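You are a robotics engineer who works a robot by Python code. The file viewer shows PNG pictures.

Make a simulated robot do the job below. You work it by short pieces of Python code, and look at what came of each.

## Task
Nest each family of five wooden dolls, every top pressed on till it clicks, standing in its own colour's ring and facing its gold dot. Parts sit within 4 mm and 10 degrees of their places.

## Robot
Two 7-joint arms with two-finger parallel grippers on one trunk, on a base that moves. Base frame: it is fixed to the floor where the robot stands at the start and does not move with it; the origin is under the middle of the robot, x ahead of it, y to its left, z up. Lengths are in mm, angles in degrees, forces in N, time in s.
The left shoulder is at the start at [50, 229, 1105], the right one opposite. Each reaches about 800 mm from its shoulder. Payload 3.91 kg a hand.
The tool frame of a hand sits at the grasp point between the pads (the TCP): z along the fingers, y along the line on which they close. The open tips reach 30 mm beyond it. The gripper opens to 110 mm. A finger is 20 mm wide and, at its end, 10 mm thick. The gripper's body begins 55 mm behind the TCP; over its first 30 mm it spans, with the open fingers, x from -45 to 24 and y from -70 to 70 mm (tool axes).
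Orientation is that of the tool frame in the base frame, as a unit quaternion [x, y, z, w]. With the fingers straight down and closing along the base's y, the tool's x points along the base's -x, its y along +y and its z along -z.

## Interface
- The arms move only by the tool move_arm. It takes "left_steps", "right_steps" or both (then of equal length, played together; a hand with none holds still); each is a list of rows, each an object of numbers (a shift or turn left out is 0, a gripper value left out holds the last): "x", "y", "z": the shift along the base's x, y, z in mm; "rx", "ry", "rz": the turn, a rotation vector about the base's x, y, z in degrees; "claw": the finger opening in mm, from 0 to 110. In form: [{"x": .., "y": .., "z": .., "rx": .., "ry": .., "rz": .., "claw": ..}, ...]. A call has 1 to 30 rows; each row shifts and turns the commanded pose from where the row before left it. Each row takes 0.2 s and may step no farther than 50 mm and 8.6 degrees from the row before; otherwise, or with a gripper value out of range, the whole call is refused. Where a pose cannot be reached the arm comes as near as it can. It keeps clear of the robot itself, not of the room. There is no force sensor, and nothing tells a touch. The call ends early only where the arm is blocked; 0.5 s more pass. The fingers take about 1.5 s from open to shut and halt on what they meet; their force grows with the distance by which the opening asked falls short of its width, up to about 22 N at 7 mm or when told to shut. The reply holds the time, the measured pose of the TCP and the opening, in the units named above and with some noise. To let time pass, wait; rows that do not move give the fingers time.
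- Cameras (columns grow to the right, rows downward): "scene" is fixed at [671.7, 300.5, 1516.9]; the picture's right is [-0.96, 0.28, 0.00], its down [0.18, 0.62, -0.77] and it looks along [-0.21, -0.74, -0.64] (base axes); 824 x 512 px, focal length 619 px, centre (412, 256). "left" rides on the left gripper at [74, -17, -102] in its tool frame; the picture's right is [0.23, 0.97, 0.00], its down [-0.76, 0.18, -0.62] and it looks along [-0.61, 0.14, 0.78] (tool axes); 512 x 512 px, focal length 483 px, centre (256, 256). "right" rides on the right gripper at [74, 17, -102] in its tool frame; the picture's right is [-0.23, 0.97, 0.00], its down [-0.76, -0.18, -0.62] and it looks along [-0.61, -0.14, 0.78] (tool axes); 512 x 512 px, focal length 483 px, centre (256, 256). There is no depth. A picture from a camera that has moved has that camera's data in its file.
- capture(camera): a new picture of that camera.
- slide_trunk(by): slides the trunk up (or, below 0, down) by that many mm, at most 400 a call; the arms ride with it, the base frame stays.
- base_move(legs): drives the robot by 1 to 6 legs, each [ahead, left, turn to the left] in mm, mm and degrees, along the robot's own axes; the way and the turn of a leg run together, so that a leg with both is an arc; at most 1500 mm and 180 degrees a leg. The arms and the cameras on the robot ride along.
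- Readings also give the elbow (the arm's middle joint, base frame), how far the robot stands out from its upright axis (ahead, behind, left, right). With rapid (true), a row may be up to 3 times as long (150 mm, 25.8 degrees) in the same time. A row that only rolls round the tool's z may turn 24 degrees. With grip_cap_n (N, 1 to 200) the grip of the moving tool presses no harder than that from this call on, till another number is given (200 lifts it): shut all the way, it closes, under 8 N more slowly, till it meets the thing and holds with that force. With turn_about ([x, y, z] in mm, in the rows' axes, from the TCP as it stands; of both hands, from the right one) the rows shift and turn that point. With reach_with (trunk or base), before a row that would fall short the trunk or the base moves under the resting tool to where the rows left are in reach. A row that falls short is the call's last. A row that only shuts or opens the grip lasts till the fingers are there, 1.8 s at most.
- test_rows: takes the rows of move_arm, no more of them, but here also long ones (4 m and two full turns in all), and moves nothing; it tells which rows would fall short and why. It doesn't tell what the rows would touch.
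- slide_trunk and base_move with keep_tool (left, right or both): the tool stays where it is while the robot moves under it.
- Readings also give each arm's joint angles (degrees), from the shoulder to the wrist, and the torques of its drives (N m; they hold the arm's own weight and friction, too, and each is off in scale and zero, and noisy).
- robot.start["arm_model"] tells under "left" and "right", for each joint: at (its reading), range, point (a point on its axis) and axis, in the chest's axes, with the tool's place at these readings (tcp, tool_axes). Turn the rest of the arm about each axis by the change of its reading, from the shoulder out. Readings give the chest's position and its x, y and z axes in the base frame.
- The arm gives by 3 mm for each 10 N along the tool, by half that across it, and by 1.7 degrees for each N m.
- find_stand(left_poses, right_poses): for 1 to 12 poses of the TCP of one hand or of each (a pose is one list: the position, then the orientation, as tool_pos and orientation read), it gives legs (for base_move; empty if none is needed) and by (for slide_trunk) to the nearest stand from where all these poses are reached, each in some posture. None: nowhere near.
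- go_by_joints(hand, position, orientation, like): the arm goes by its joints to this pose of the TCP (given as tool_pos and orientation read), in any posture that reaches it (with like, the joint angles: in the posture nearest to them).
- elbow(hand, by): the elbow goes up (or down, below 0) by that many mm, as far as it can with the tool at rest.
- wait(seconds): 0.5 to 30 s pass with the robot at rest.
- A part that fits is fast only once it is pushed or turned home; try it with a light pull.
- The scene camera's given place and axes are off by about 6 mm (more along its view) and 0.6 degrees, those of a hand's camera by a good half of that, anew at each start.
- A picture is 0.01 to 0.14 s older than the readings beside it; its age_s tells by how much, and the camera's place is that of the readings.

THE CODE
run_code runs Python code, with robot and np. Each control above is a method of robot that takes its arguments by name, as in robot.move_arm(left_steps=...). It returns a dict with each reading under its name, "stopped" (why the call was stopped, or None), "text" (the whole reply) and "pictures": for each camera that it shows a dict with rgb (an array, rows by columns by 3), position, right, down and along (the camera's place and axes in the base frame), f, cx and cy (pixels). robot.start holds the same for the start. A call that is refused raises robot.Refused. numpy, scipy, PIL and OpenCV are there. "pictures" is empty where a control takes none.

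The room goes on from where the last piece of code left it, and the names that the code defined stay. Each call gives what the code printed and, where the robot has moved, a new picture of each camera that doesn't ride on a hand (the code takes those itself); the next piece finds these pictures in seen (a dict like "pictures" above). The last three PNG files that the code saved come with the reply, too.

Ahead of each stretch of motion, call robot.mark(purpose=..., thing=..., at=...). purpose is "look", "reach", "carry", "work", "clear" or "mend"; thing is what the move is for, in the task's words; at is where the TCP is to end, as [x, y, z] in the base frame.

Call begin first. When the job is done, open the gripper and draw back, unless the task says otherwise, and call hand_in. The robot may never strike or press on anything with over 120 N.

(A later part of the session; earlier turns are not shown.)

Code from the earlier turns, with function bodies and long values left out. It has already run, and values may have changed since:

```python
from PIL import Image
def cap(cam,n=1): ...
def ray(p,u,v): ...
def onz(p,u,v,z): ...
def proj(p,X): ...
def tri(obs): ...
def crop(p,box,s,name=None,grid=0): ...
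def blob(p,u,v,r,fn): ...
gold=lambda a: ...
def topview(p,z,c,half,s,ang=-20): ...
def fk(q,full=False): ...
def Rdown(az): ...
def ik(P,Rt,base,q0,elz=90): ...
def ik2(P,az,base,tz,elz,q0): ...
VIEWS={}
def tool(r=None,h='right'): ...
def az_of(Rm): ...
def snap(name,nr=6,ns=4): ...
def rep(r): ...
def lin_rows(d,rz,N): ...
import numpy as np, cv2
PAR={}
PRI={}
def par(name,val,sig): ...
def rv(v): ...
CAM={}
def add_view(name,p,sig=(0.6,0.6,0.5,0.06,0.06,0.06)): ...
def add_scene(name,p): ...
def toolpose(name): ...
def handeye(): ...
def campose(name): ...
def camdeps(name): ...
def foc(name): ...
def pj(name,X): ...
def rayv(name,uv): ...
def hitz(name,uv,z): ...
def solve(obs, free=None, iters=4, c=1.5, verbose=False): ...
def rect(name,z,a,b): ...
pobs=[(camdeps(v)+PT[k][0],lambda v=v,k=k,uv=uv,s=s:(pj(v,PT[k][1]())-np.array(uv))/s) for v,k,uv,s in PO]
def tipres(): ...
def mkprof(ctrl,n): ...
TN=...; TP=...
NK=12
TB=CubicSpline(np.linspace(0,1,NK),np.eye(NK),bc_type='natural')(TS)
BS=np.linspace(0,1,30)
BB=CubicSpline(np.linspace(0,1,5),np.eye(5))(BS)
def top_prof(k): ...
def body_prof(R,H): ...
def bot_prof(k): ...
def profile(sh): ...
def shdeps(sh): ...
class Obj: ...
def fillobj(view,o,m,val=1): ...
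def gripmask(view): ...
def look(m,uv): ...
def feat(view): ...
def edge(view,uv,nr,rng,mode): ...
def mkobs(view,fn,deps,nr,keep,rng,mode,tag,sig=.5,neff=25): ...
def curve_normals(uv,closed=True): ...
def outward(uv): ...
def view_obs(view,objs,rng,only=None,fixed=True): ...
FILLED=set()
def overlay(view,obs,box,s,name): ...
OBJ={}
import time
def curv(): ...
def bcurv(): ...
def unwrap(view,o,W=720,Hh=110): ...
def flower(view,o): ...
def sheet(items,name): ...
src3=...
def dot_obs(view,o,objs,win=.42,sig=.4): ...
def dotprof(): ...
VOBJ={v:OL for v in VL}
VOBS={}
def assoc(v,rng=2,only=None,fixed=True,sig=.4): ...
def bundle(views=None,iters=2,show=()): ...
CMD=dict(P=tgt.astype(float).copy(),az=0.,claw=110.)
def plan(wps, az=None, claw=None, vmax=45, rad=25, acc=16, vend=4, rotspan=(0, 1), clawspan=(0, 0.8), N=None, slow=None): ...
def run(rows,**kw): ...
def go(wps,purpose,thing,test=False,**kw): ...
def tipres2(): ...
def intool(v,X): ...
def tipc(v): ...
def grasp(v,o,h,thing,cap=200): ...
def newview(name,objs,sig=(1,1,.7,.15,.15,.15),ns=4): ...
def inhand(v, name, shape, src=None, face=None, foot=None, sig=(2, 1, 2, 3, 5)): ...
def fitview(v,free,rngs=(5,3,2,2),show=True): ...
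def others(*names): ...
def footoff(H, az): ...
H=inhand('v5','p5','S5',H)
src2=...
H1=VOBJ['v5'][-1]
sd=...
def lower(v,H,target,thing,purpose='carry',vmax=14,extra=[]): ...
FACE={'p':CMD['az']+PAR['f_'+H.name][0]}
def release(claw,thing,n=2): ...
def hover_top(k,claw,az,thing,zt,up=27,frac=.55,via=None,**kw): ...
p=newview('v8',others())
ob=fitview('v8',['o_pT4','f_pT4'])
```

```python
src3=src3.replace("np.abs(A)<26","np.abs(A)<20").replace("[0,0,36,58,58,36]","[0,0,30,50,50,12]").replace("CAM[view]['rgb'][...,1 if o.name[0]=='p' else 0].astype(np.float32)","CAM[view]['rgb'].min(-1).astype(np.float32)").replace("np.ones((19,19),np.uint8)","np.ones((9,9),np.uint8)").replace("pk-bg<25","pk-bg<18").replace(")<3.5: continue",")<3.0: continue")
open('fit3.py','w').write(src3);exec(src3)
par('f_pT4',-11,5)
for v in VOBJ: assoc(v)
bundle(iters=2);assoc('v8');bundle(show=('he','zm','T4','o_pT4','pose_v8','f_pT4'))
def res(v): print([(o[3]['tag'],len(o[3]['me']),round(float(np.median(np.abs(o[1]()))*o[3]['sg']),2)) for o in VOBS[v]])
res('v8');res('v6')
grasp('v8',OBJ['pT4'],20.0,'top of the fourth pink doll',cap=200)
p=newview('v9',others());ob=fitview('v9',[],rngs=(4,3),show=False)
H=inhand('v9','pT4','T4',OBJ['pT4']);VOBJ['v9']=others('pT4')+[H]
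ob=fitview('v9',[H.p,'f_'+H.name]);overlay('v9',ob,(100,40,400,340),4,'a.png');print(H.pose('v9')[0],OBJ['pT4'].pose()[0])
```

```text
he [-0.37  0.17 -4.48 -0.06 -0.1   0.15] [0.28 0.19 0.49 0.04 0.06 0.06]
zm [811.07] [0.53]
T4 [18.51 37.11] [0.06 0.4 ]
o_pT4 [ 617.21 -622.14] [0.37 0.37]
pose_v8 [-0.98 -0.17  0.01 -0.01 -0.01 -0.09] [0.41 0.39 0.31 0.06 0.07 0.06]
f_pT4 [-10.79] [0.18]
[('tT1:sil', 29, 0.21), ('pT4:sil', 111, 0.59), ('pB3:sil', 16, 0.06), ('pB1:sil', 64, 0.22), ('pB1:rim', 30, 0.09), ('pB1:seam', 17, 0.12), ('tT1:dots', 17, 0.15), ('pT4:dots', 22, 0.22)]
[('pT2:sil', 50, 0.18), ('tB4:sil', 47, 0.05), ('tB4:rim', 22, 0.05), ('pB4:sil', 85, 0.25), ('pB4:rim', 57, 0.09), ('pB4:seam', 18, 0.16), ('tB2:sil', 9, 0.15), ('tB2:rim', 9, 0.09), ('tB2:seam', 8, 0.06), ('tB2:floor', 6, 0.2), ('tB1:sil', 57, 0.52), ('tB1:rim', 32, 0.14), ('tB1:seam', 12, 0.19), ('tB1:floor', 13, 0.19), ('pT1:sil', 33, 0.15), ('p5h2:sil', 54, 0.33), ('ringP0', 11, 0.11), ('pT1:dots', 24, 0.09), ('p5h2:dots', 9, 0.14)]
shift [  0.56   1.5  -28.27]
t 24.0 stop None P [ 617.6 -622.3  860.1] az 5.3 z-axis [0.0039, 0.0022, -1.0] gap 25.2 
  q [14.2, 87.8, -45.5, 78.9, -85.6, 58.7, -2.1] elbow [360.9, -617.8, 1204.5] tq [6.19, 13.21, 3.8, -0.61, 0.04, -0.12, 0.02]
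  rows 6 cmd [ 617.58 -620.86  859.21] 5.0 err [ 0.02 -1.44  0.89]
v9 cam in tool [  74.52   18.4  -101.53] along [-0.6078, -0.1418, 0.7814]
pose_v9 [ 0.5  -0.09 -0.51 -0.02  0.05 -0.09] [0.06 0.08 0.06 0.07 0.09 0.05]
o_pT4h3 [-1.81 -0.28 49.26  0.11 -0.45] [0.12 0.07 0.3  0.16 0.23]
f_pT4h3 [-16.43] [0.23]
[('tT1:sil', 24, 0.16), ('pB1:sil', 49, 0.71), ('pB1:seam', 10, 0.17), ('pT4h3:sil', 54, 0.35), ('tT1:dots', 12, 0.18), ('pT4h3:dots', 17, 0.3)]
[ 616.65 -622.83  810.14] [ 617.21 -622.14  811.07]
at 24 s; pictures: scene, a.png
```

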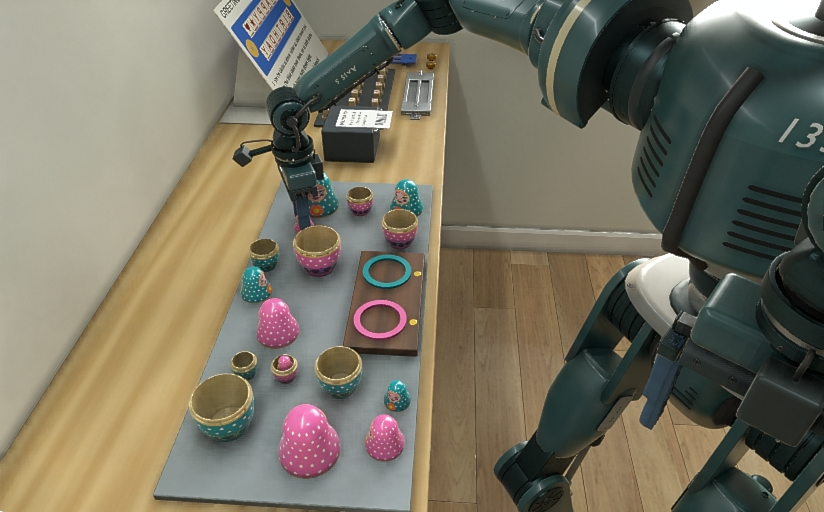

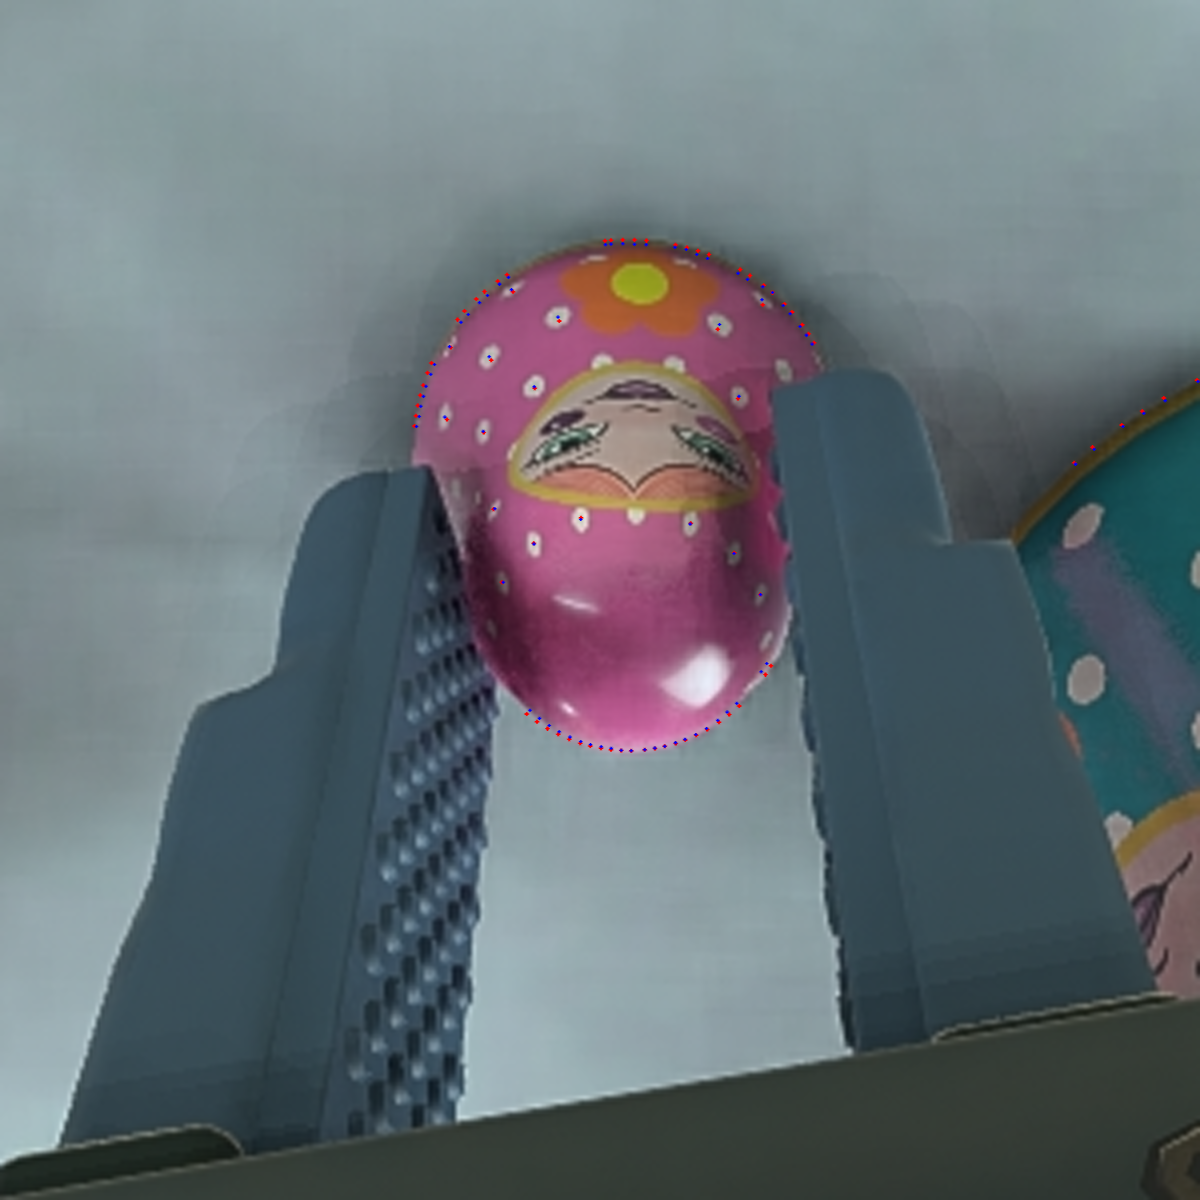

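```python
src2=src2.replace("P=(TP+TN*(TB@np.r_[0,PAR['tp'],0])[:,None]/100)*[R,H]","P=(TP+TN*(TB@np.r_[0,PAR['tp']+PAR['tp%d'%k],0])[:,None]/100)*[R,H]").replace("T=(TP+TN*(TB@np.r_[0,PAR['tp'],0])[:,None]/100)*[R,Ht]","T=(TP+TN*(TB@np.r_[0,PAR['tp']+PAR['tp5'],0])[:,None]/100)*[R,Ht]")
src2=src2.replace("'T':['T'+sh[1],'tp']","'T':['T'+sh[1],'tp','tp'+sh[1]]").replace("'S':['S5','tp','bp']","'S':['S5','tp','tp5','bp','bp5']").replace("'B'+sh[1],'tp','bp']","'B'+sh[1],'tp','tp'+sh[1],'bp','bp'+sh[1]]").replace("'bp','lip']","'bp','bp'+sh[1],'lip']")
src2=src2.replace("def body_prof(R,H): return np.stack([R*(BB@np.r_[PAR['bp'],100])/100,H*BS],1)","def body_prof(R,H,k): return np.stack([R*(BB@np.r_[PAR['bp']+PAR['bp%d'%k],100])/100,H*BS],1)").replace("P=body_prof(R,H)","P=body_prof(R,H,k)").replace("body_prof(R,Hb)","body_prof(R,Hb,5)").replace("[body_prof(R,H),","[body_prof(R,H,k),")
src3=src3.replace("PAR['dzz'][J]+dz;rr=PAR['drr'][J]+","PAR['dzz'][J]+PAR['dk%d'%k][J]+dz;rr=PAR['drr'][J]+PAR['dk%d'%k][J+6]+").replace("[fn_,'dz','dzz','drr']","[fn_,'dz','dzz','drr','dk%d'%k]")
src3=src3[:src3.index('def dotprof')]+'''def dotprof(k):
    P=(TP+TN*(TB@np.r_[0,PAR['tp']+PAR['tp%d'%k],0])[:,None]/100)[:76]*100
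    return (np.interp(PAR['dz'][0]+PAR['dz'][1]*np.arange(6)+PAR['dzz']+PAR['dk%d'%k][:6],P[:,1],P[:,0])-PAR['drr']-PAR['dk%d'%k][6:])/.3
'''
for k in range(1,6): par('tp%d'%k,np.zeros(NK-2),.3 if k==2 else 1.5);par('bp%d'%k,np.zeros(4),1.);par('dk%d'%k,np.zeros(12),.2 if k==2 else 1.2)
keep=FILLED;exec(src2);exec(src3);FILLED=keep;open('fit2.py','w').write(src2);open('fit3.py','w').write(src3)
REG=[pobs[-1],(['he','tip'],tipres2),(['tp'],curv),(['bp'],bcurv)]+[(['tp','tp%d'%k,'dz','dzz','drr','dk%d'%k],lambda k=k:dotprof(k)) for k in range(1,6)]+[(['tp%d'%k],lambda k=k:np.diff(PAR['tp%d'%k],2)/.7) for k in range(1,6)]
def onmat(o,tag):
    nm=o.name+tag;par('o_'+nm,PAR[o.p],2.);par('f_'+nm,PAR['f_'+o.name],4);q=Obj(nm,o.shape);q.front_of=set(OBJ);return q
G=onmat(OBJ['pT4'],'g');VOBJ['v9']=others('pT4')+[G]
VFILL={v:set() for v in VOBJ}
t0=time.time()
for it in range(2):
    FILLED=set()
    for v in VOBJ: assoc(v)
    FILLED={'pB4'}
    bundle(iters=2,show=('he','zm','T4','B4','tp4','dk4','S5','o_pT4',G.p,'pose_v9','lip') if it else ())
for v in('v4','v6','v8','v9'): res(v)
print(time.time()-t0,intool('v9',G.pose()[0]));overlay('v9',VOBS['v9'],(180,80,340,250),6,'a.png')
```

```text
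he [-0.44  0.19 -4.26 -0.06 -0.12  0.16] [0.28 0.18 0.5  0.04 0.06 0.06]
zm [811.01] [0.53]
T4 [18.17 37.03] [0.07 0.47]
B4 [18.42 26.18 14.44  5.04] [0.05 0.18 0.05 0.15]
tp4 [ 1.66  1.28  0.91  0.59  0.32  0.15 -0.09 -0.05  0.12  0.14] [0.47 0.45 0.49 0.48 0.5  0.46 0.45 0.56 0.73 1.13]
dk4 [-0.64 -0.89 -0.58 -0.14 -0.25 -0.3   1.75  2.17  1.07  0.43  0.15  0.22] [0.47 0.37 0.42 0.66 0.56 0.56 0.43 0.38 0.39 0.54 0.41 0.34]
S5 [11.42 16.57 23.02] [0.07 0.36 0.44]
o_pT4 [ 617.07 -622.17] [0.35 0.35]
o_pT4g [ 617.11 -623.09] [0.35 0.35]
pose_v9 [ 0.44 -0.15 -0.4  -0.03  0.   -0.08] [0.37 0.36 0.29 0.07 0.09 0.07]
lip [1.02 1.7 ] [0.11 0.08]
[('p5:sil', 115, 0.13), ('tT2:sil', 58, 0.22), ('pB3:sil', 55, 0.13), ('pB3:rim', 48, 0.08), ('pB3:seam', 5, 0.07), ('pB3:floor', 40, 0.08), ('mat3', 33, 0.09), ('p5:dots', 26, 0.09), ('tT2:dots', 20, 0.08)]
[('pT2:sil', 50, 0.17), ('tB4:sil', 47, 0.05), ('tB4:rim', 22, 0.05), ('pB4:sil', 85, 0.21), ('pB4:rim', 57, 0.08), ('pB4:seam', 18, 0.16), ('tB2:sil', 8, 0.16), ('tB2:rim', 9, 0.09), ('tB2:seam', 8, 0.04), ('tB2:floor', 6, 0.18), ('tB1:sil', 56, 0.49), ('tB1:rim', 32, 0.14), ('tB1:seam', 12, 0.18), ('tB1:floor', 13, 0.2), ('pT1:sil', 34, 0.11), ('p5h2:sil', 54, 0.17), ('ringP0', 11, 0.09), ('pT1:dots', 24, 0.09), ('p5h2:dots', 9, 0.13)]
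[('tT1:sil', 30, 0.18), ('pT4:sil', 122, 0.26), ('pB3:sil', 16, 0.09), ('pB1:sil', 63, 0.23), ('pB1:rim', 30, 0.11), ('pB1:seam', 17, 0.1), ('tT1:dots', 17, 0.13), ('pT4:dots', 22, 0.07)]
[('tT1:sil', 24, 0.1), ('pB1:sil', 50, 0.25), ('pB1:seam', 10, 0.09), ('pT4g:sil', 62, 0.23), ('tT1:dots', 12, 0.14), ('pT4g:dots', 17, 0.1)]
24.752159118652344 [-1.35 -0.04 48.5 ]
at 24 s; pictures: a.png
```

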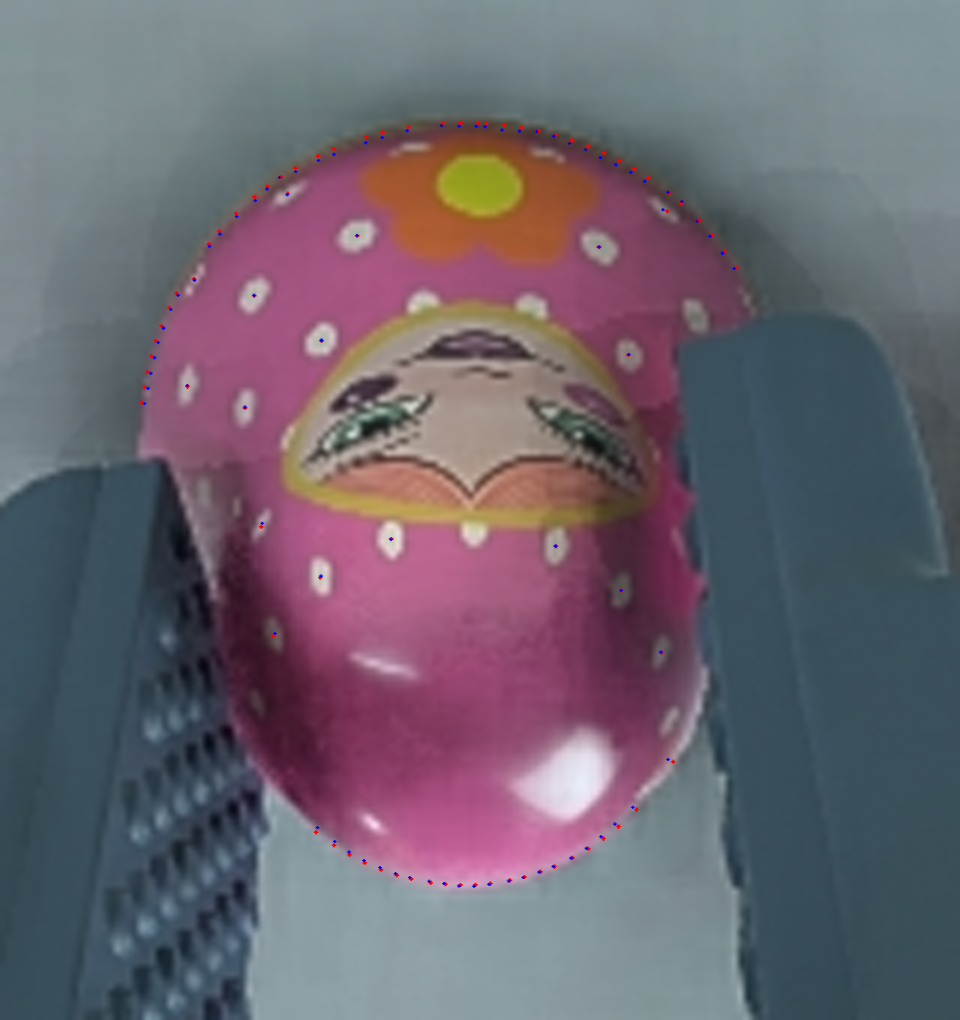

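```python
def held(v,G,sig=(1,.5,.4,1,2)):
    return inhand(v,G.name[:3],G.shape,G,sig=sig)
def carry(H,xy,zfoot,face,zt,thing,via=None,rad=40,**kw):
    zm=PAR['zm'][0];azT=CMD['az'] if face is None else face-PAR['f_'+H.name][0]
    B=np.r_[xy,zm+zfoot]-footoff(H,azT);A=CMD['P'].copy();z=zm+zt+PAR[H.p][2]
    return go([[A[0],A[1],z]]+[[w[0],w[1],z] for w in (via or [])]+[[B[0],B[1],z],B],'carry',thing,az=azT,rad=rad,rotspan=kw.pop('rotspan',(.12,.8)),test=True,slow=(14,9),**kw)
def relview(v,H,b,extra=[],box=(100,30,400,330),name='a.png',freeb=True,hfree=True):
    # picture with a held part over bottom b: fit the view, the part in the hand and the bottom
    H=inhand(v if v in CAM else list(CAM)[-1],H.name[:3],H.shape,H,sig=(1,.5,.4,1,2)) if hfree else H
    p=newview(v,others()+[H]+extra)
    fitview(v,[],rngs=(5,3),show=False)
    if freeb: PRI[OBJ[b].p]=(PAR[OBJ[b].p].copy(),np.array([.6,.6]))
    ob=fitview(v,([H.p,'f_'+H.name] if hfree else [])+([OBJ[b].p] if freeb else []),rngs=(3,2,2))
    P,R=H.pose(v);print('foot-bottom',P-OBJ[b].pose()[0],'tilt',np.degrees(R[:2,2]),'face %.1f'%(az_of(R)+PAR['f_'+H.name][0]))
    overlay(v,ob,box,4,name);return H
H=held('v9',G);del OBJ['pT4']
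carry(H,PAR['o_pB4'],38,FACE['p'],92,'top of the fourth pink doll')
H=relview('v10',H,'pB4')
```

```text
t 27.3 stop None P [ 692.2 -287.6  899. ] az 7.9 z-axis [-0.002, -0.0001, -1.0] gap 25.2 
  q [41.3, 45.9, -44.4, 92.0, -121.4, 96.5, 37.6] elbow [469.0, -489.4, 1067.2] tq [13.27, 4.94, 4.06, 3.12, -0.02, -0.13, -0.01]
  rows 14 cmd [ 692.27 -286.93  897.5 ] 8.1 err [-0.07 -0.67  1.5 ]
v10 cam in tool [  73.45   18.5  -100.35] along [-0.6077, -0.1415, 0.7814]
pose_v10 [ 0.72 -0.43 -0.01  0.05  0.02 -0.03] [0.03 0.04 0.09 0.03 0.04 0.02]
o_pT4h5 [-1.42 -0.1  48.49  0.06 -0.48] [0.1  0.07 0.25 0.16 0.2 ]
f_pT4h5 [-16.17] [0.22]
o_pB4 [ 690.91 -287.13] [0.04 0.06]
[('pT2:sil', 59, 0.59), ('tB4:sil', 59, 0.14), ('tB4:rim', 32, 0.12), ('pB4:sil', 57, 0.29), ('pB4:seam', 21, 0.11), ('tB2:sil', 19, 0.91), ('tB2:rim', 10, 0.07), ('tB2:seam', 11, 0.24), ('tB1:sil', 47, 0.21), ('tB1:rim', 15, 0.07), ('pT1:sil', 62, 0.27), ('pT3:sil', 36, 0.14), ('pT4h5:sil', 70, 0.22), ('pT1:dots', 7, 0.12), ('pT3:dots', 9, 0.36), ('pT4h5:dots', 17, 0.16)]
foot-bottom [ 0.21 -1.76 38.71] tilt [ 0.65 -0.02] face -8.3
at 27 s; pictures: scene, a.png
```

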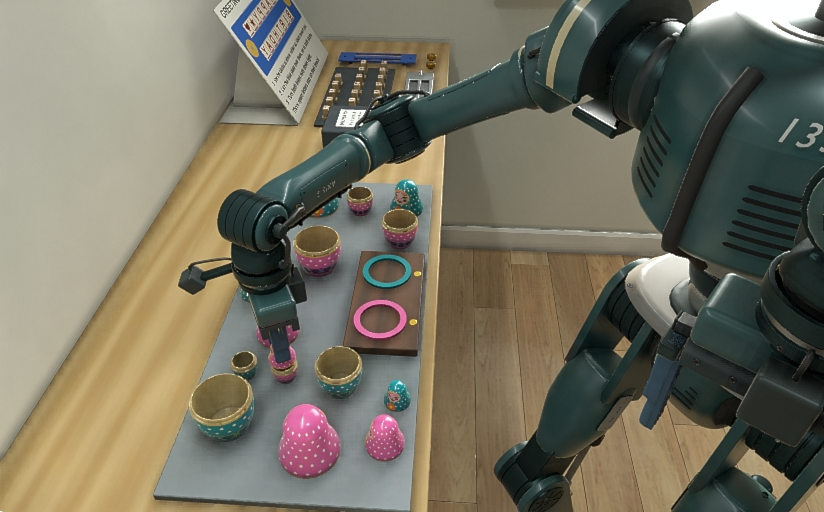

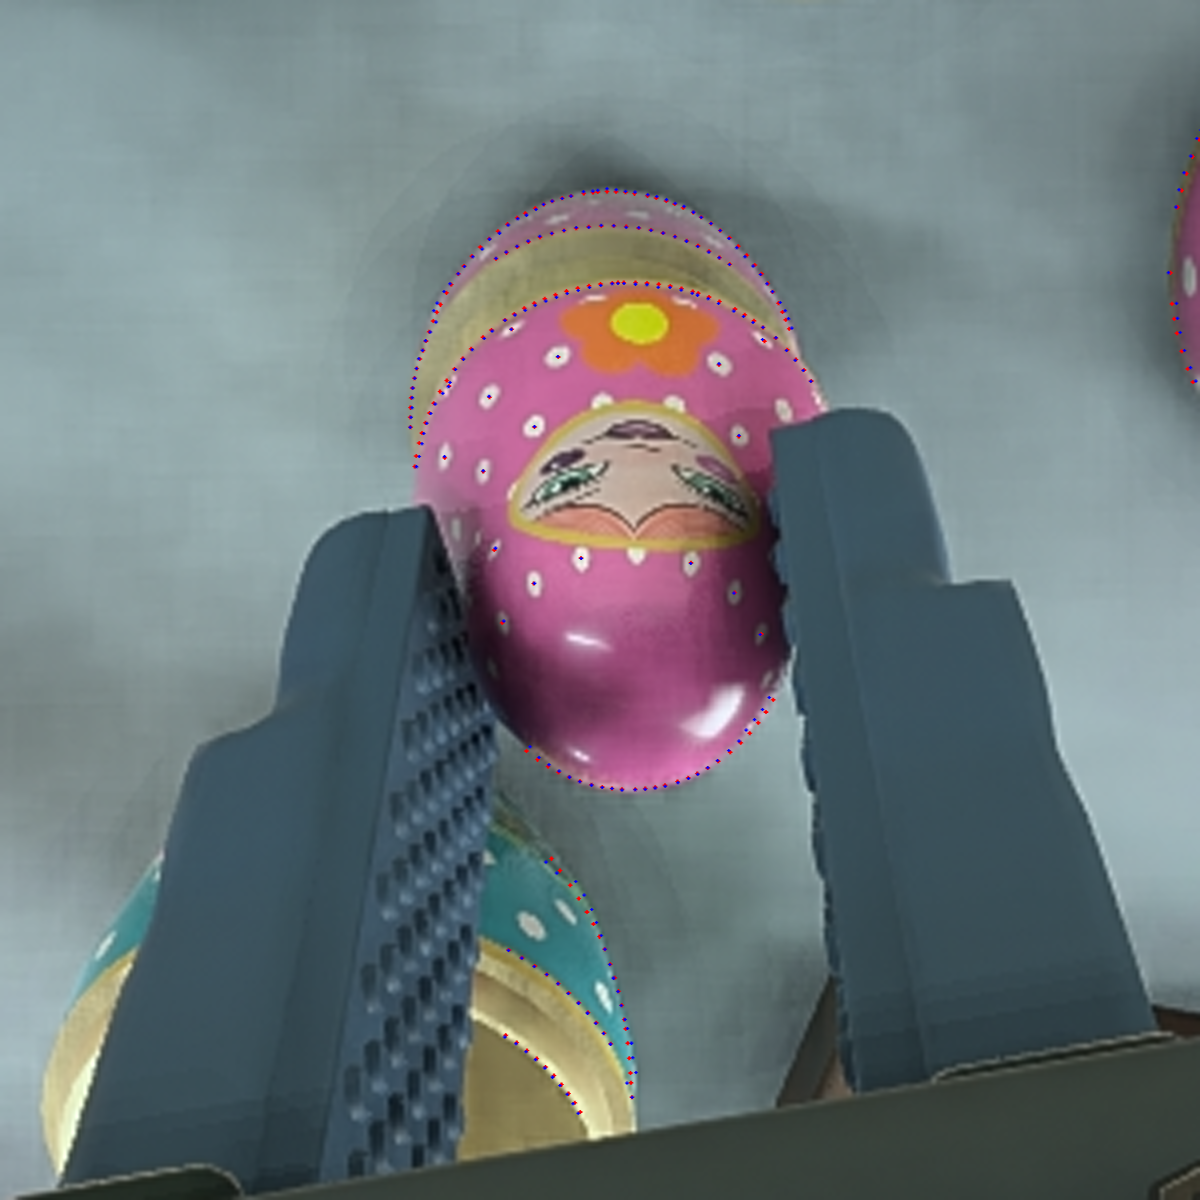

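```python
def settle(v,H,b,zfoot,thing,gain=1.):
    d=OBJ[b].pose()[0]+[0,0,zfoot]-H.pose(v)[0];d[:2]*=gain;print('shift',d);tg=CMD['P']+d
    rows=[dict(x=d[0]*.7,y=d[1]*.7,z=d[2]*.55),dict(x=d[0]*.3,y=d[1]*.3,z=d[2]*.45)]
    robot.mark(purpose='carry',thing=thing,at=tg.tolist());return run([{k:float(x) for k,x in w.items()} for w in rows])
settle('v10',H,'pB4',32.8,'top of the fourth pink doll')
H=relview('v11',H,'pB4')
```

```text
shift [-0.21  1.76 -5.91]
t 28.1 stop None P [ 692.5 -284.9  892.4] az 7.9 z-axis [-0.002, -0.0001, -1.0] gap 25.2 
  q [41.0, 45.4, -44.8, 91.4, -122.0, 95.8, 37.6] elbow [470.4, -488.1, 1062.2] tq [13.03, 4.4, 4.05, 2.92, 0.03, -0.2, -0.04]
  rows 2 cmd [ 692.06 -285.16  891.59] 8.1 err [0.44 0.26 0.81]
v11 cam in tool [  73.03   19.35 -101.15] along [-0.6064, -0.1417, 0.7824]
pose_v11 [ 0.37 -0.62  0.29  0.04  0.06 -0.04] [0.03 0.04 0.08 0.03 0.04 0.02]
o_pT4h6 [-1.41 -0.09 48.39  0.08 -0.54] [0.1  0.07 0.25 0.16 0.2 ]
f_pT4h6 [-16.12] [0.22]
o_pB4 [ 690.93 -287.11] [0.04 0.06]
[('pT2:sil', 63, 0.6), ('tB4:sil', 65, 0.13), ('tB4:rim', 35, 0.12), ('pB4:sil', 52, 0.33), ('pB4:seam', 22, 0.11), ('tB2:sil', 18, 0.68), ('tB2:rim', 8, 0.06), ('tB2:seam', 12, 0.22), ('tB1:sil', 50, 0.18), ('tB1:rim', 14, 0.12), ('pT1:sil', 64, 0.25), ('pT3:sil', 34, 0.14), ('pT4h6:sil', 67, 0.23), ('pT1:dots', 7, 0.13), ('pT3:dots', 7, 0.44), ('pT4h6:dots', 17, 0.18)]
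foot-bottom [ 0.1   0.3  32.86] tilt [ 0.7  -0.04] face -8.3
at 28 s; pictures: scene, a.png
```

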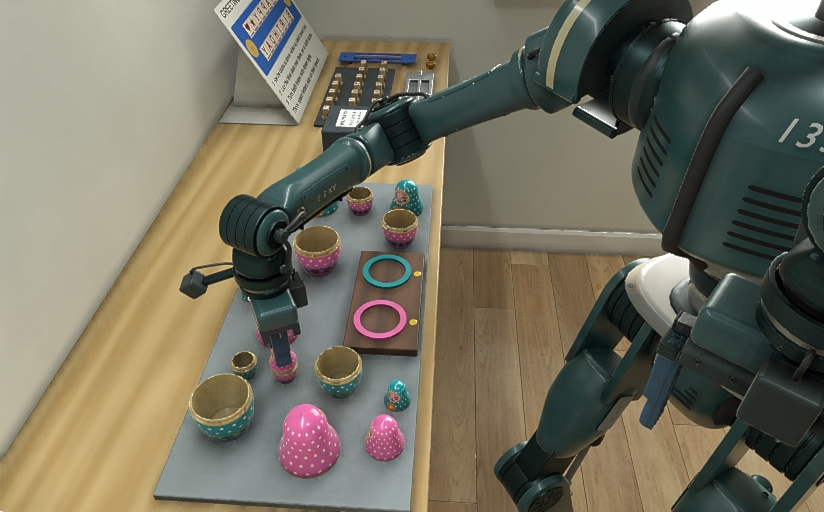

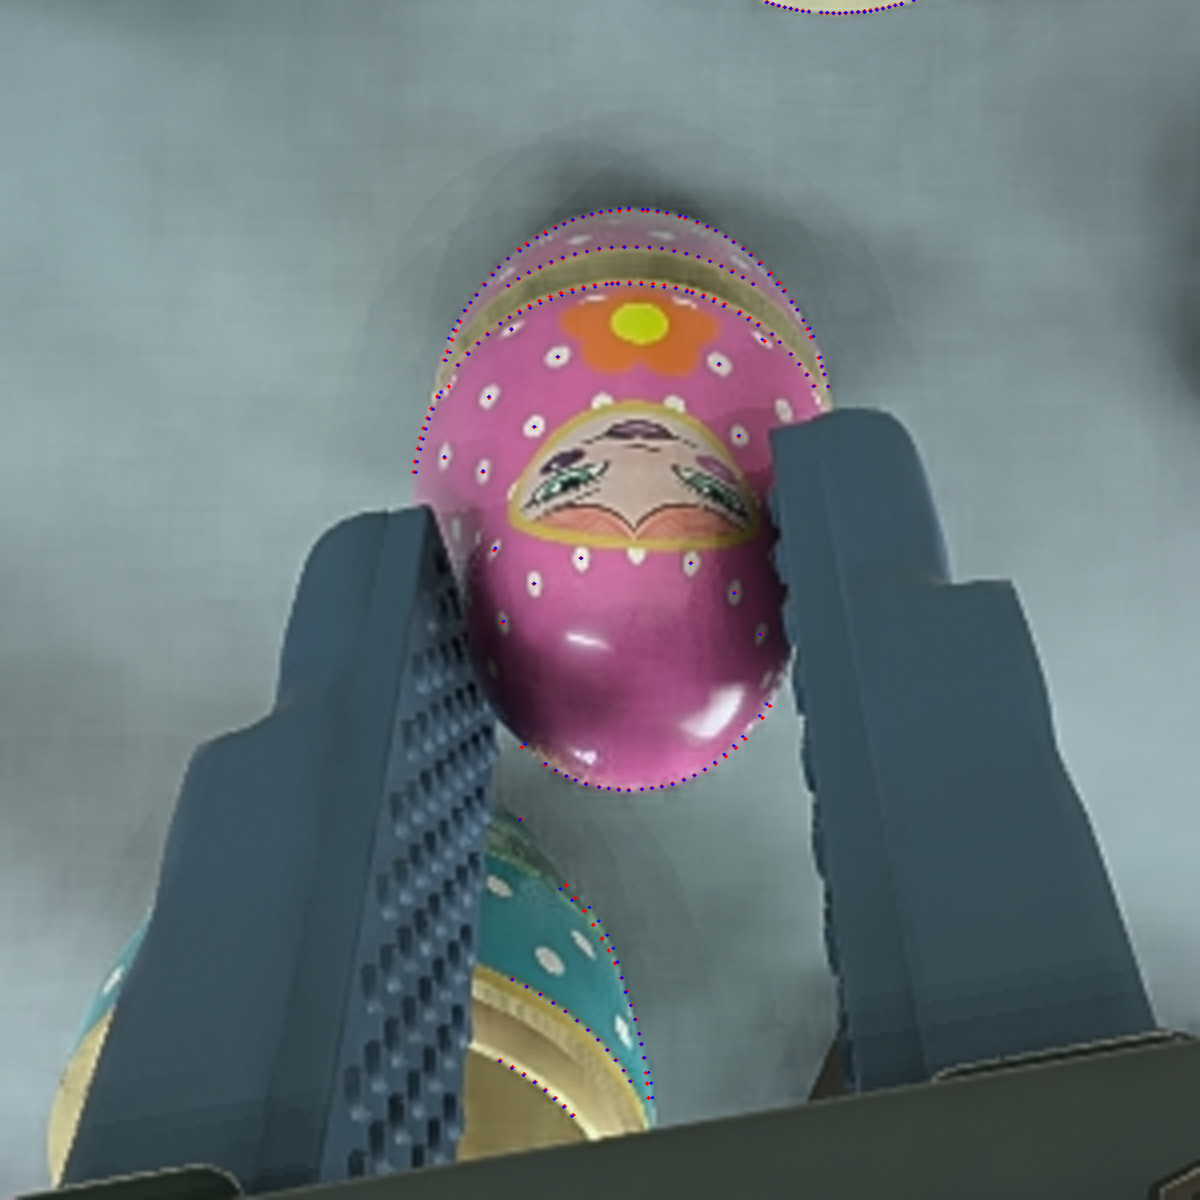

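```python
def press(v,H,b,over,thing,lat=True):
    seat=PAR['B'+b[2]][1];d=OBJ[b].pose()[0]+[0,0,seat-over]-H.pose(v)[0]
    if not lat or np.linalg.norm(d[:2])<.45: d[:2]=0
    print('shift',d);n_=int(np.ceil(-d[2]/3))
    rows=[dict(z=float(d[2]/n_)) for _ in range(n_)]+[dict(z=0.)];rows[0].update(x=float(d[0]),y=float(d[1]))
    robot.mark(purpose='work',thing=thing,at=(CMD['P']+d).tolist());return run(rows)
press('v11',H,'pB4',4,'top of the fourth pink doll')
H=relview('v12',H,'pB4')
crop(VIEWS['v12']['scene'],(255,325,315,395),12,'b.png')
```

```text
shift [  0.     0.   -10.68]
t 29.2 stop None P [ 692.5 -285.7  884.3] az 7.9 z-axis [0.0, 0.0, -1.0] gap 25.2 
  q [40.5, 45.1, -45.1, 90.7, -122.5, 94.8, 37.3] elbow [472.4, -483.1, 1060.2] tq [9.23, 3.49, 1.98, 1.32, -0.06, -0.63, -0.06]
  rows 5 cmd [ 692.06 -285.16  880.91] 8.1 err [ 0.44 -0.54  3.39]
v12 cam in tool [  73.67   18.41 -102.2 ] along [-0.6052, -0.1422, 0.7833]
pose_v12 [-0.04 -0.29  1.3   0.03  0.08 -0.04] [0.02 0.04 0.08 0.03 0.04 0.02]
o_pT4h7 [-0.39  0.41 48.14 -0.54  1.16] [0.1  0.08 0.26 0.17 0.23]
f_pT4h7 [-15.07] [0.26]
o_pB4 [ 691.18 -286.86] [0.05 0.07]
[('pT2:sil', 68, 0.63), ('tB4:sil', 61, 0.16), ('tB4:rim', 39, 0.14), ('pB4:sil', 39, 0.38), ('tB2:sil', 13, 0.53), ('tB2:seam', 10, 0.25), ('tB1:sil', 50, 0.24), ('tB1:rim', 14, 0.12), ('pT1:sil', 61, 0.26), ('pT3:sil', 29, 0.09), ('pT4h7:sil', 70, 0.57), ('pT1:dots', 7, 0.15), ('pT3:dots', 5, 0.48), ('pT4h7:dots', 17, 0.34)]
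foot-bottom [ 0.96 -0.23 26.48] tilt [-1.2   0.34] face -7.2
at 29 s; pictures: scene, a.png, b.png
```

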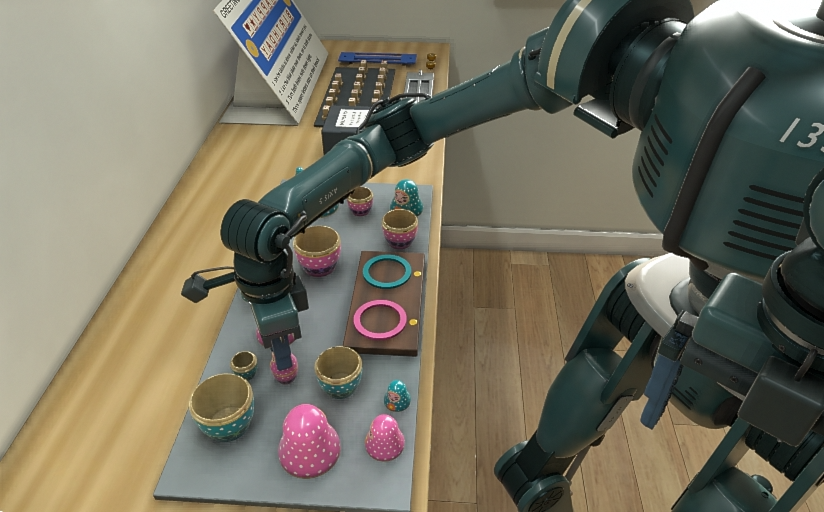

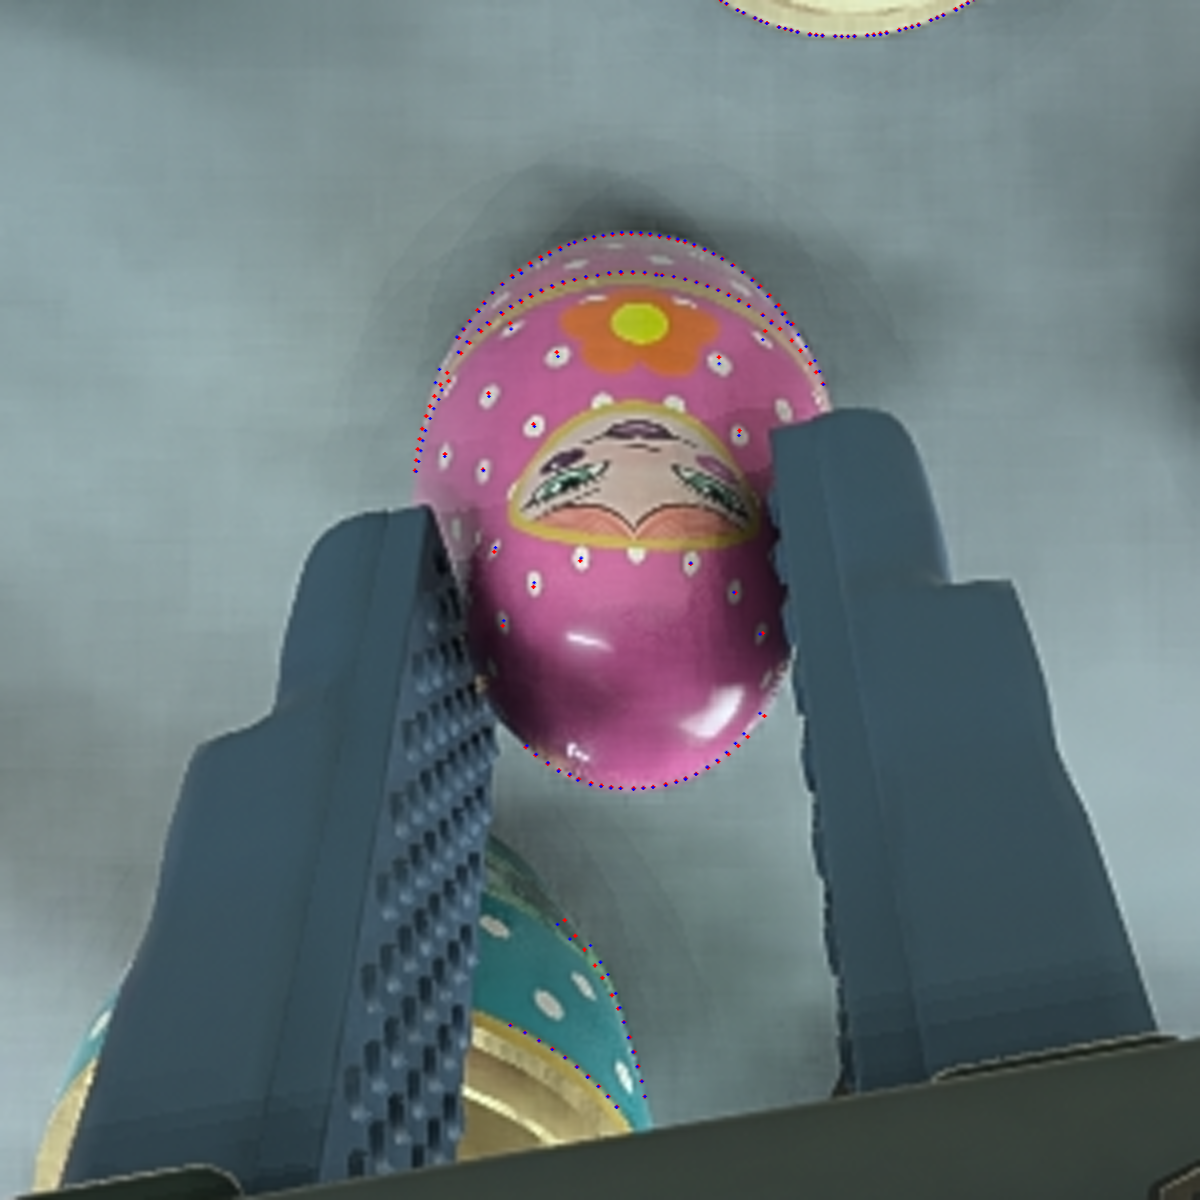

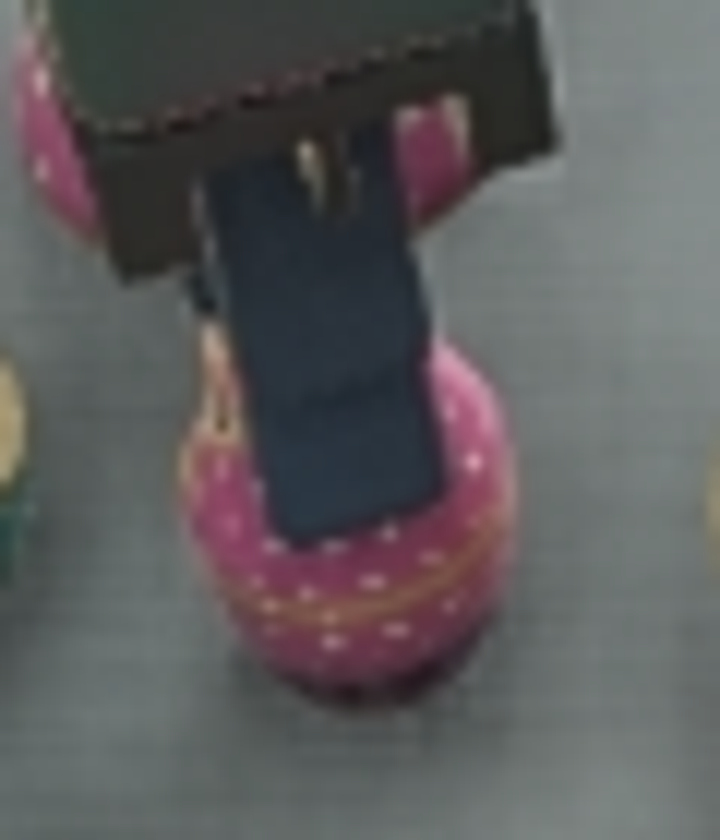

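```python
for v in('v12',): VOBS.pop(v,None);VOBJ.pop(v,None)
Htop=VOBJ['v11'][-1]
def pull(thing,up=14):
    robot.mark(purpose='work',thing=thing,at=(CMD['P']+[0,0,up]).tolist());return run([dict(z=up*.3),dict(z=up*.35),dict(z=up*.35)])
pull('fourth pink doll')
p=snap('v13')
a=np.hstack([np.array(crop(VIEWS[v],(180,70,330,240),4)) for v in('v12','v13')]);Image.fromarray(a).save('a.png')
a=np.hstack([np.array(crop(VIEWS[v]['scene'],(255,325,315,395),10)) for v in('v12','v13')]);Image.fromarray(a).save('b.png')
```

```text
t 30.3 stop None P [ 691.6 -285.4  895. ] az 7.9 z-axis [-0.002, -0.0001, -1.0] gap 25.2 
  q [41.3, 45.6, -44.8, 91.8, -121.6, 96.2, 37.7] elbow [471.5, -486.6, 1064.7] tq [14.02, 4.39, 4.07, 2.75, 0.07, 0.07, -0.02]
  rows 3 cmd [ 692.06 -285.16  894.91] 8.1 err [-0.46 -0.24  0.09]
v13 cam in tool [  74.     19.58 -102.85] along [-0.6072, -0.1422, 0.7816]
at 30 s; pictures: scene, a.png, b.png
```

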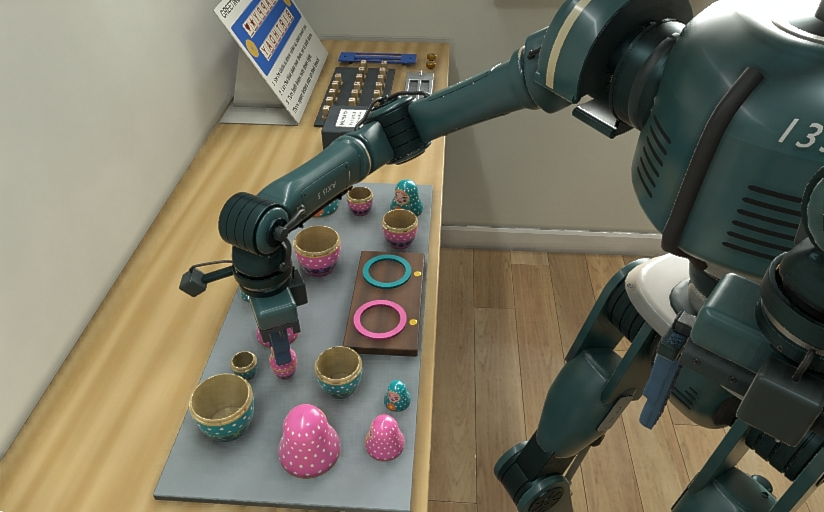

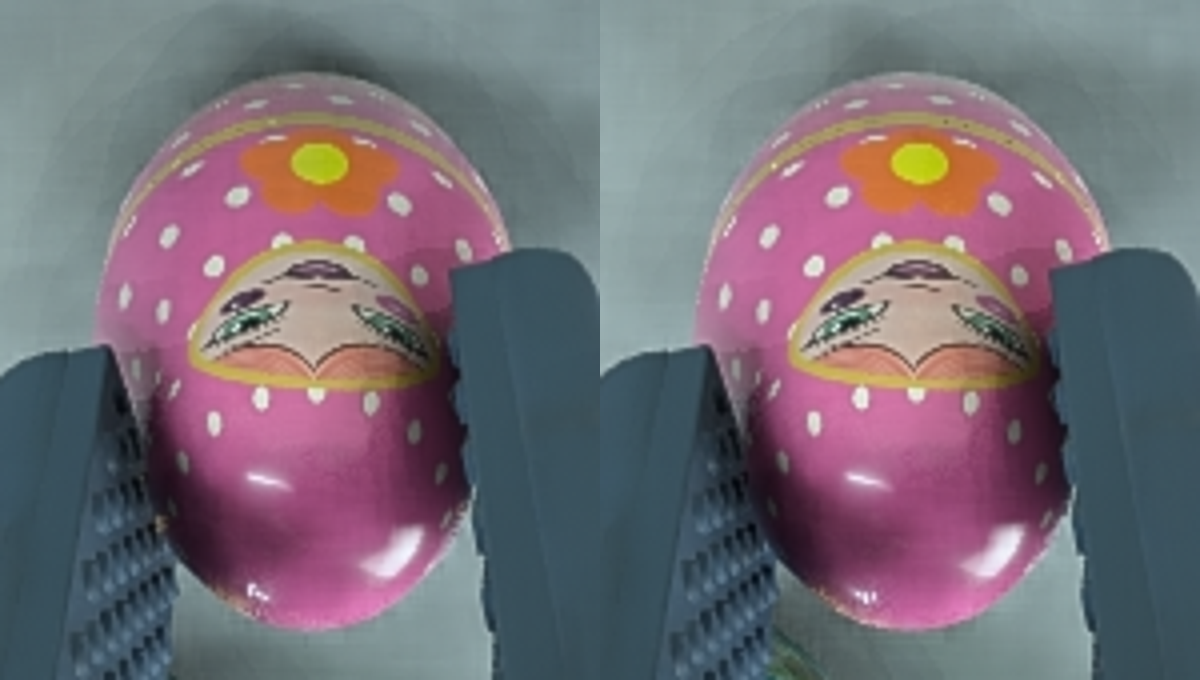

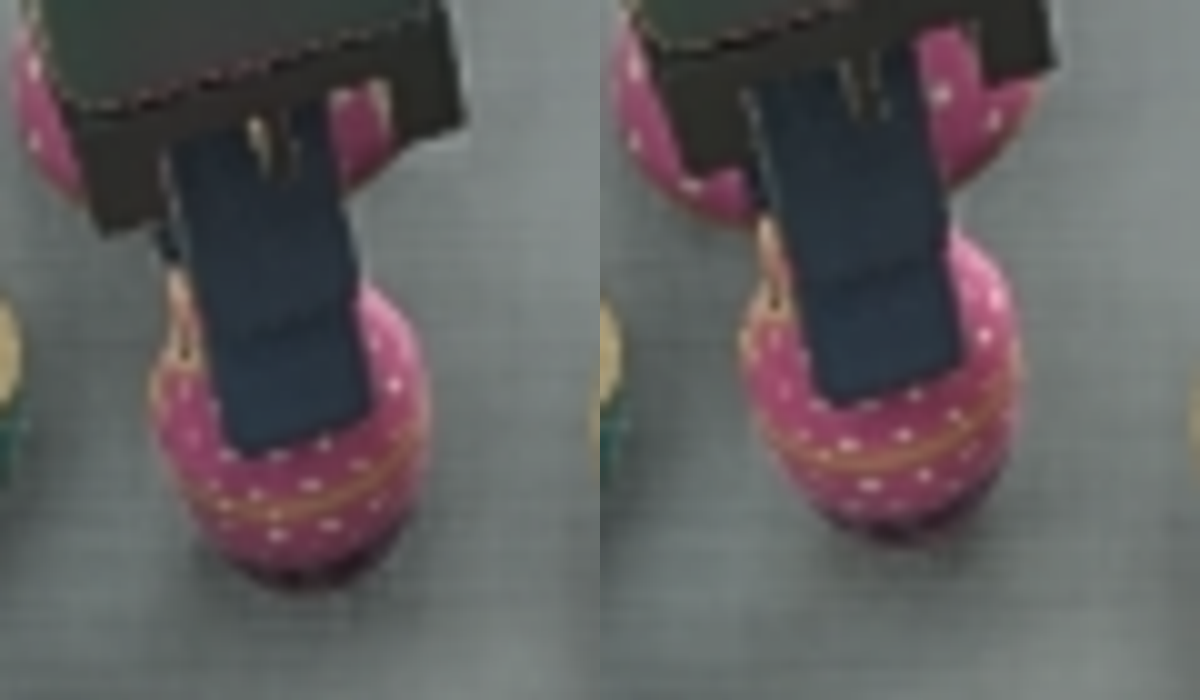

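```python
def closed(Ht,v):
    k=Ht.shape[1];return inhand(v,Ht.name[:3],'D'+k,Ht,foot=PAR['B'+k][1],sig=(1,.5,.4,1,2))
H=closed(Htop,'v11');del OBJ['pB4']
FACE['p']=PAR['f_pT3'][0]
carry(H,PAR['o_pB3'],50,FACE['p'],88,'fourth pink doll')
H=relview('v14',H,'pB3',box=(100,0,400,300))
```

```text
t 33.8 stop None P [ 507.  -651.3  936. ] az -7.8 z-axis [-0.0041, -0.0017, -1.0] gap 25.2 
  q [26.5, 115.3, -72.8, 100.6, -68.9, 45.9, 3.1] elbow [291.3, -614.3, 1330.5] tq [1.23, 11.43, 3.3, -2.08, 0.04, 0.07, -0.05]
  rows 15 cmd [ 507.33 -649.98  935.57] -7.7 err [-0.33 -1.32  0.43]
v14 cam in tool [  72.36   17.83 -102.34] along [-0.609, -0.1384, 0.781]
pose_v14 [-0.16  0.33 -0.4  -0.06 -0.09 -0.04] [0.18 0.16 0.14 0.06 0.08 0.06]
o_pT4h9 [-1.04  0.05 74.51 -0.04  0.04] [0.1  0.1  0.25 0.13 0.14]
f_pT4h9 [-15.95] [0.22]
o_pB3 [ 505.53 -649.69] [0.12 0.09]
[('tT2:sil', 16, 0.21), ('pB3:sil', 88, 0.2), ('pB3:rim', 69, 0.09), ('pB3:seam', 5, 0.42), ('pB3:floor', 8, 0.3), ('pB2:sil', 68, 0.13), ('pB2:rim', 70, 0.15), ('pB2:seam', 24, 0.08), ('pT4h9:sil', 78, 0.32), ('mat3', 37, 0.09), ('board1', 6, 1.17), ('tT2:dots', 8, 0.13), ('pT4h9:dots', 17, 0.22)]
foot-bottom [-1.05 -1.94 50.33] tilt [0.19 0.26] face -23.7
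at 34 s; pictures: scene, a.png
```

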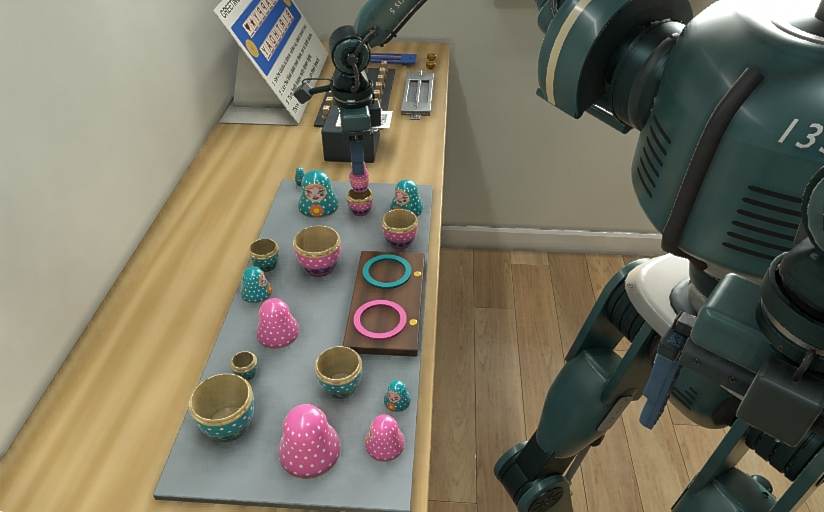

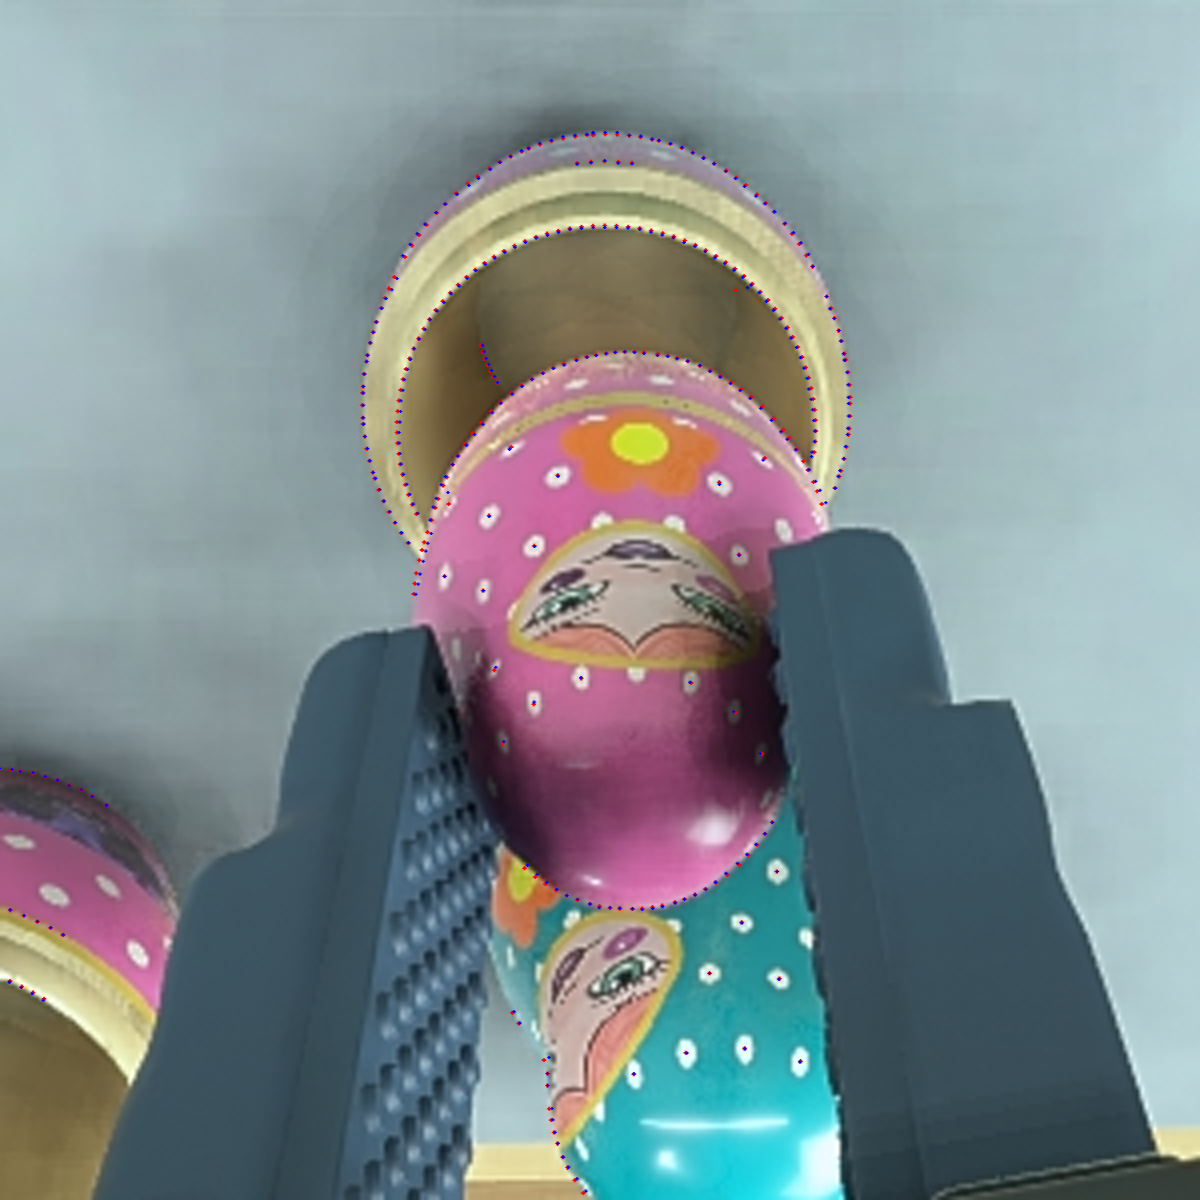

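```python
def lower2(v,H,b,zfoot,thing,gain=.8):
    P=H.pose(v)[0];T=OBJ[b].pose()[0]+[0,0,zfoot];T[:2]=P[:2]+gain*(T[:2]-P[:2]);return lower(v,H,T,thing,vmax=18)
def check_in(v,H,b):
    FILLED.add(b);H.front_of=set(OBJ);p=newview(v,others()+[H])
    for rg in(5,3,2):
        ob=[o for o in assoc(v,rg) if not o[3]['tag'].startswith(H.name)];solve(ob,free=['pose_'+v],iters=3,c=2)
    print('foot-bottom',H.pose(v)[0]-OBJ[b].pose()[0]);overlay(v,ob,(100,30,400,330),4,'a.png');VOBS.pop(v)
lower2('v14',H,'pB3',4.6,'fourth pink doll')
check_in('v15',H,'pB3')
```

```text
shift [  0.84   1.55 -45.73]
t 35.1 stop None P [ 507.5 -650.7  890.4] az -7.7 z-axis [0.0017, -0.0041, -1.0] gap 25.2 
  q [24.0, 109.3, -75.0, 97.5, -71.9, 40.4, 5.1] elbow [308.0, -620.8, 1302.8] tq [1.8, 12.03, 2.69, -1.25, -0.05, -0.25, 0.05]
  rows 5 cmd [ 508.17 -648.43  889.84] -7.7 err [-0.67 -2.27  0.56]
v15 cam in tool [  73.57   15.93 -102.17] along [-0.6063, -0.143, 0.7823]
foot-bottom [ 1.07 -0.3   4.27]
at 35 s; pictures: scene, a.png
```

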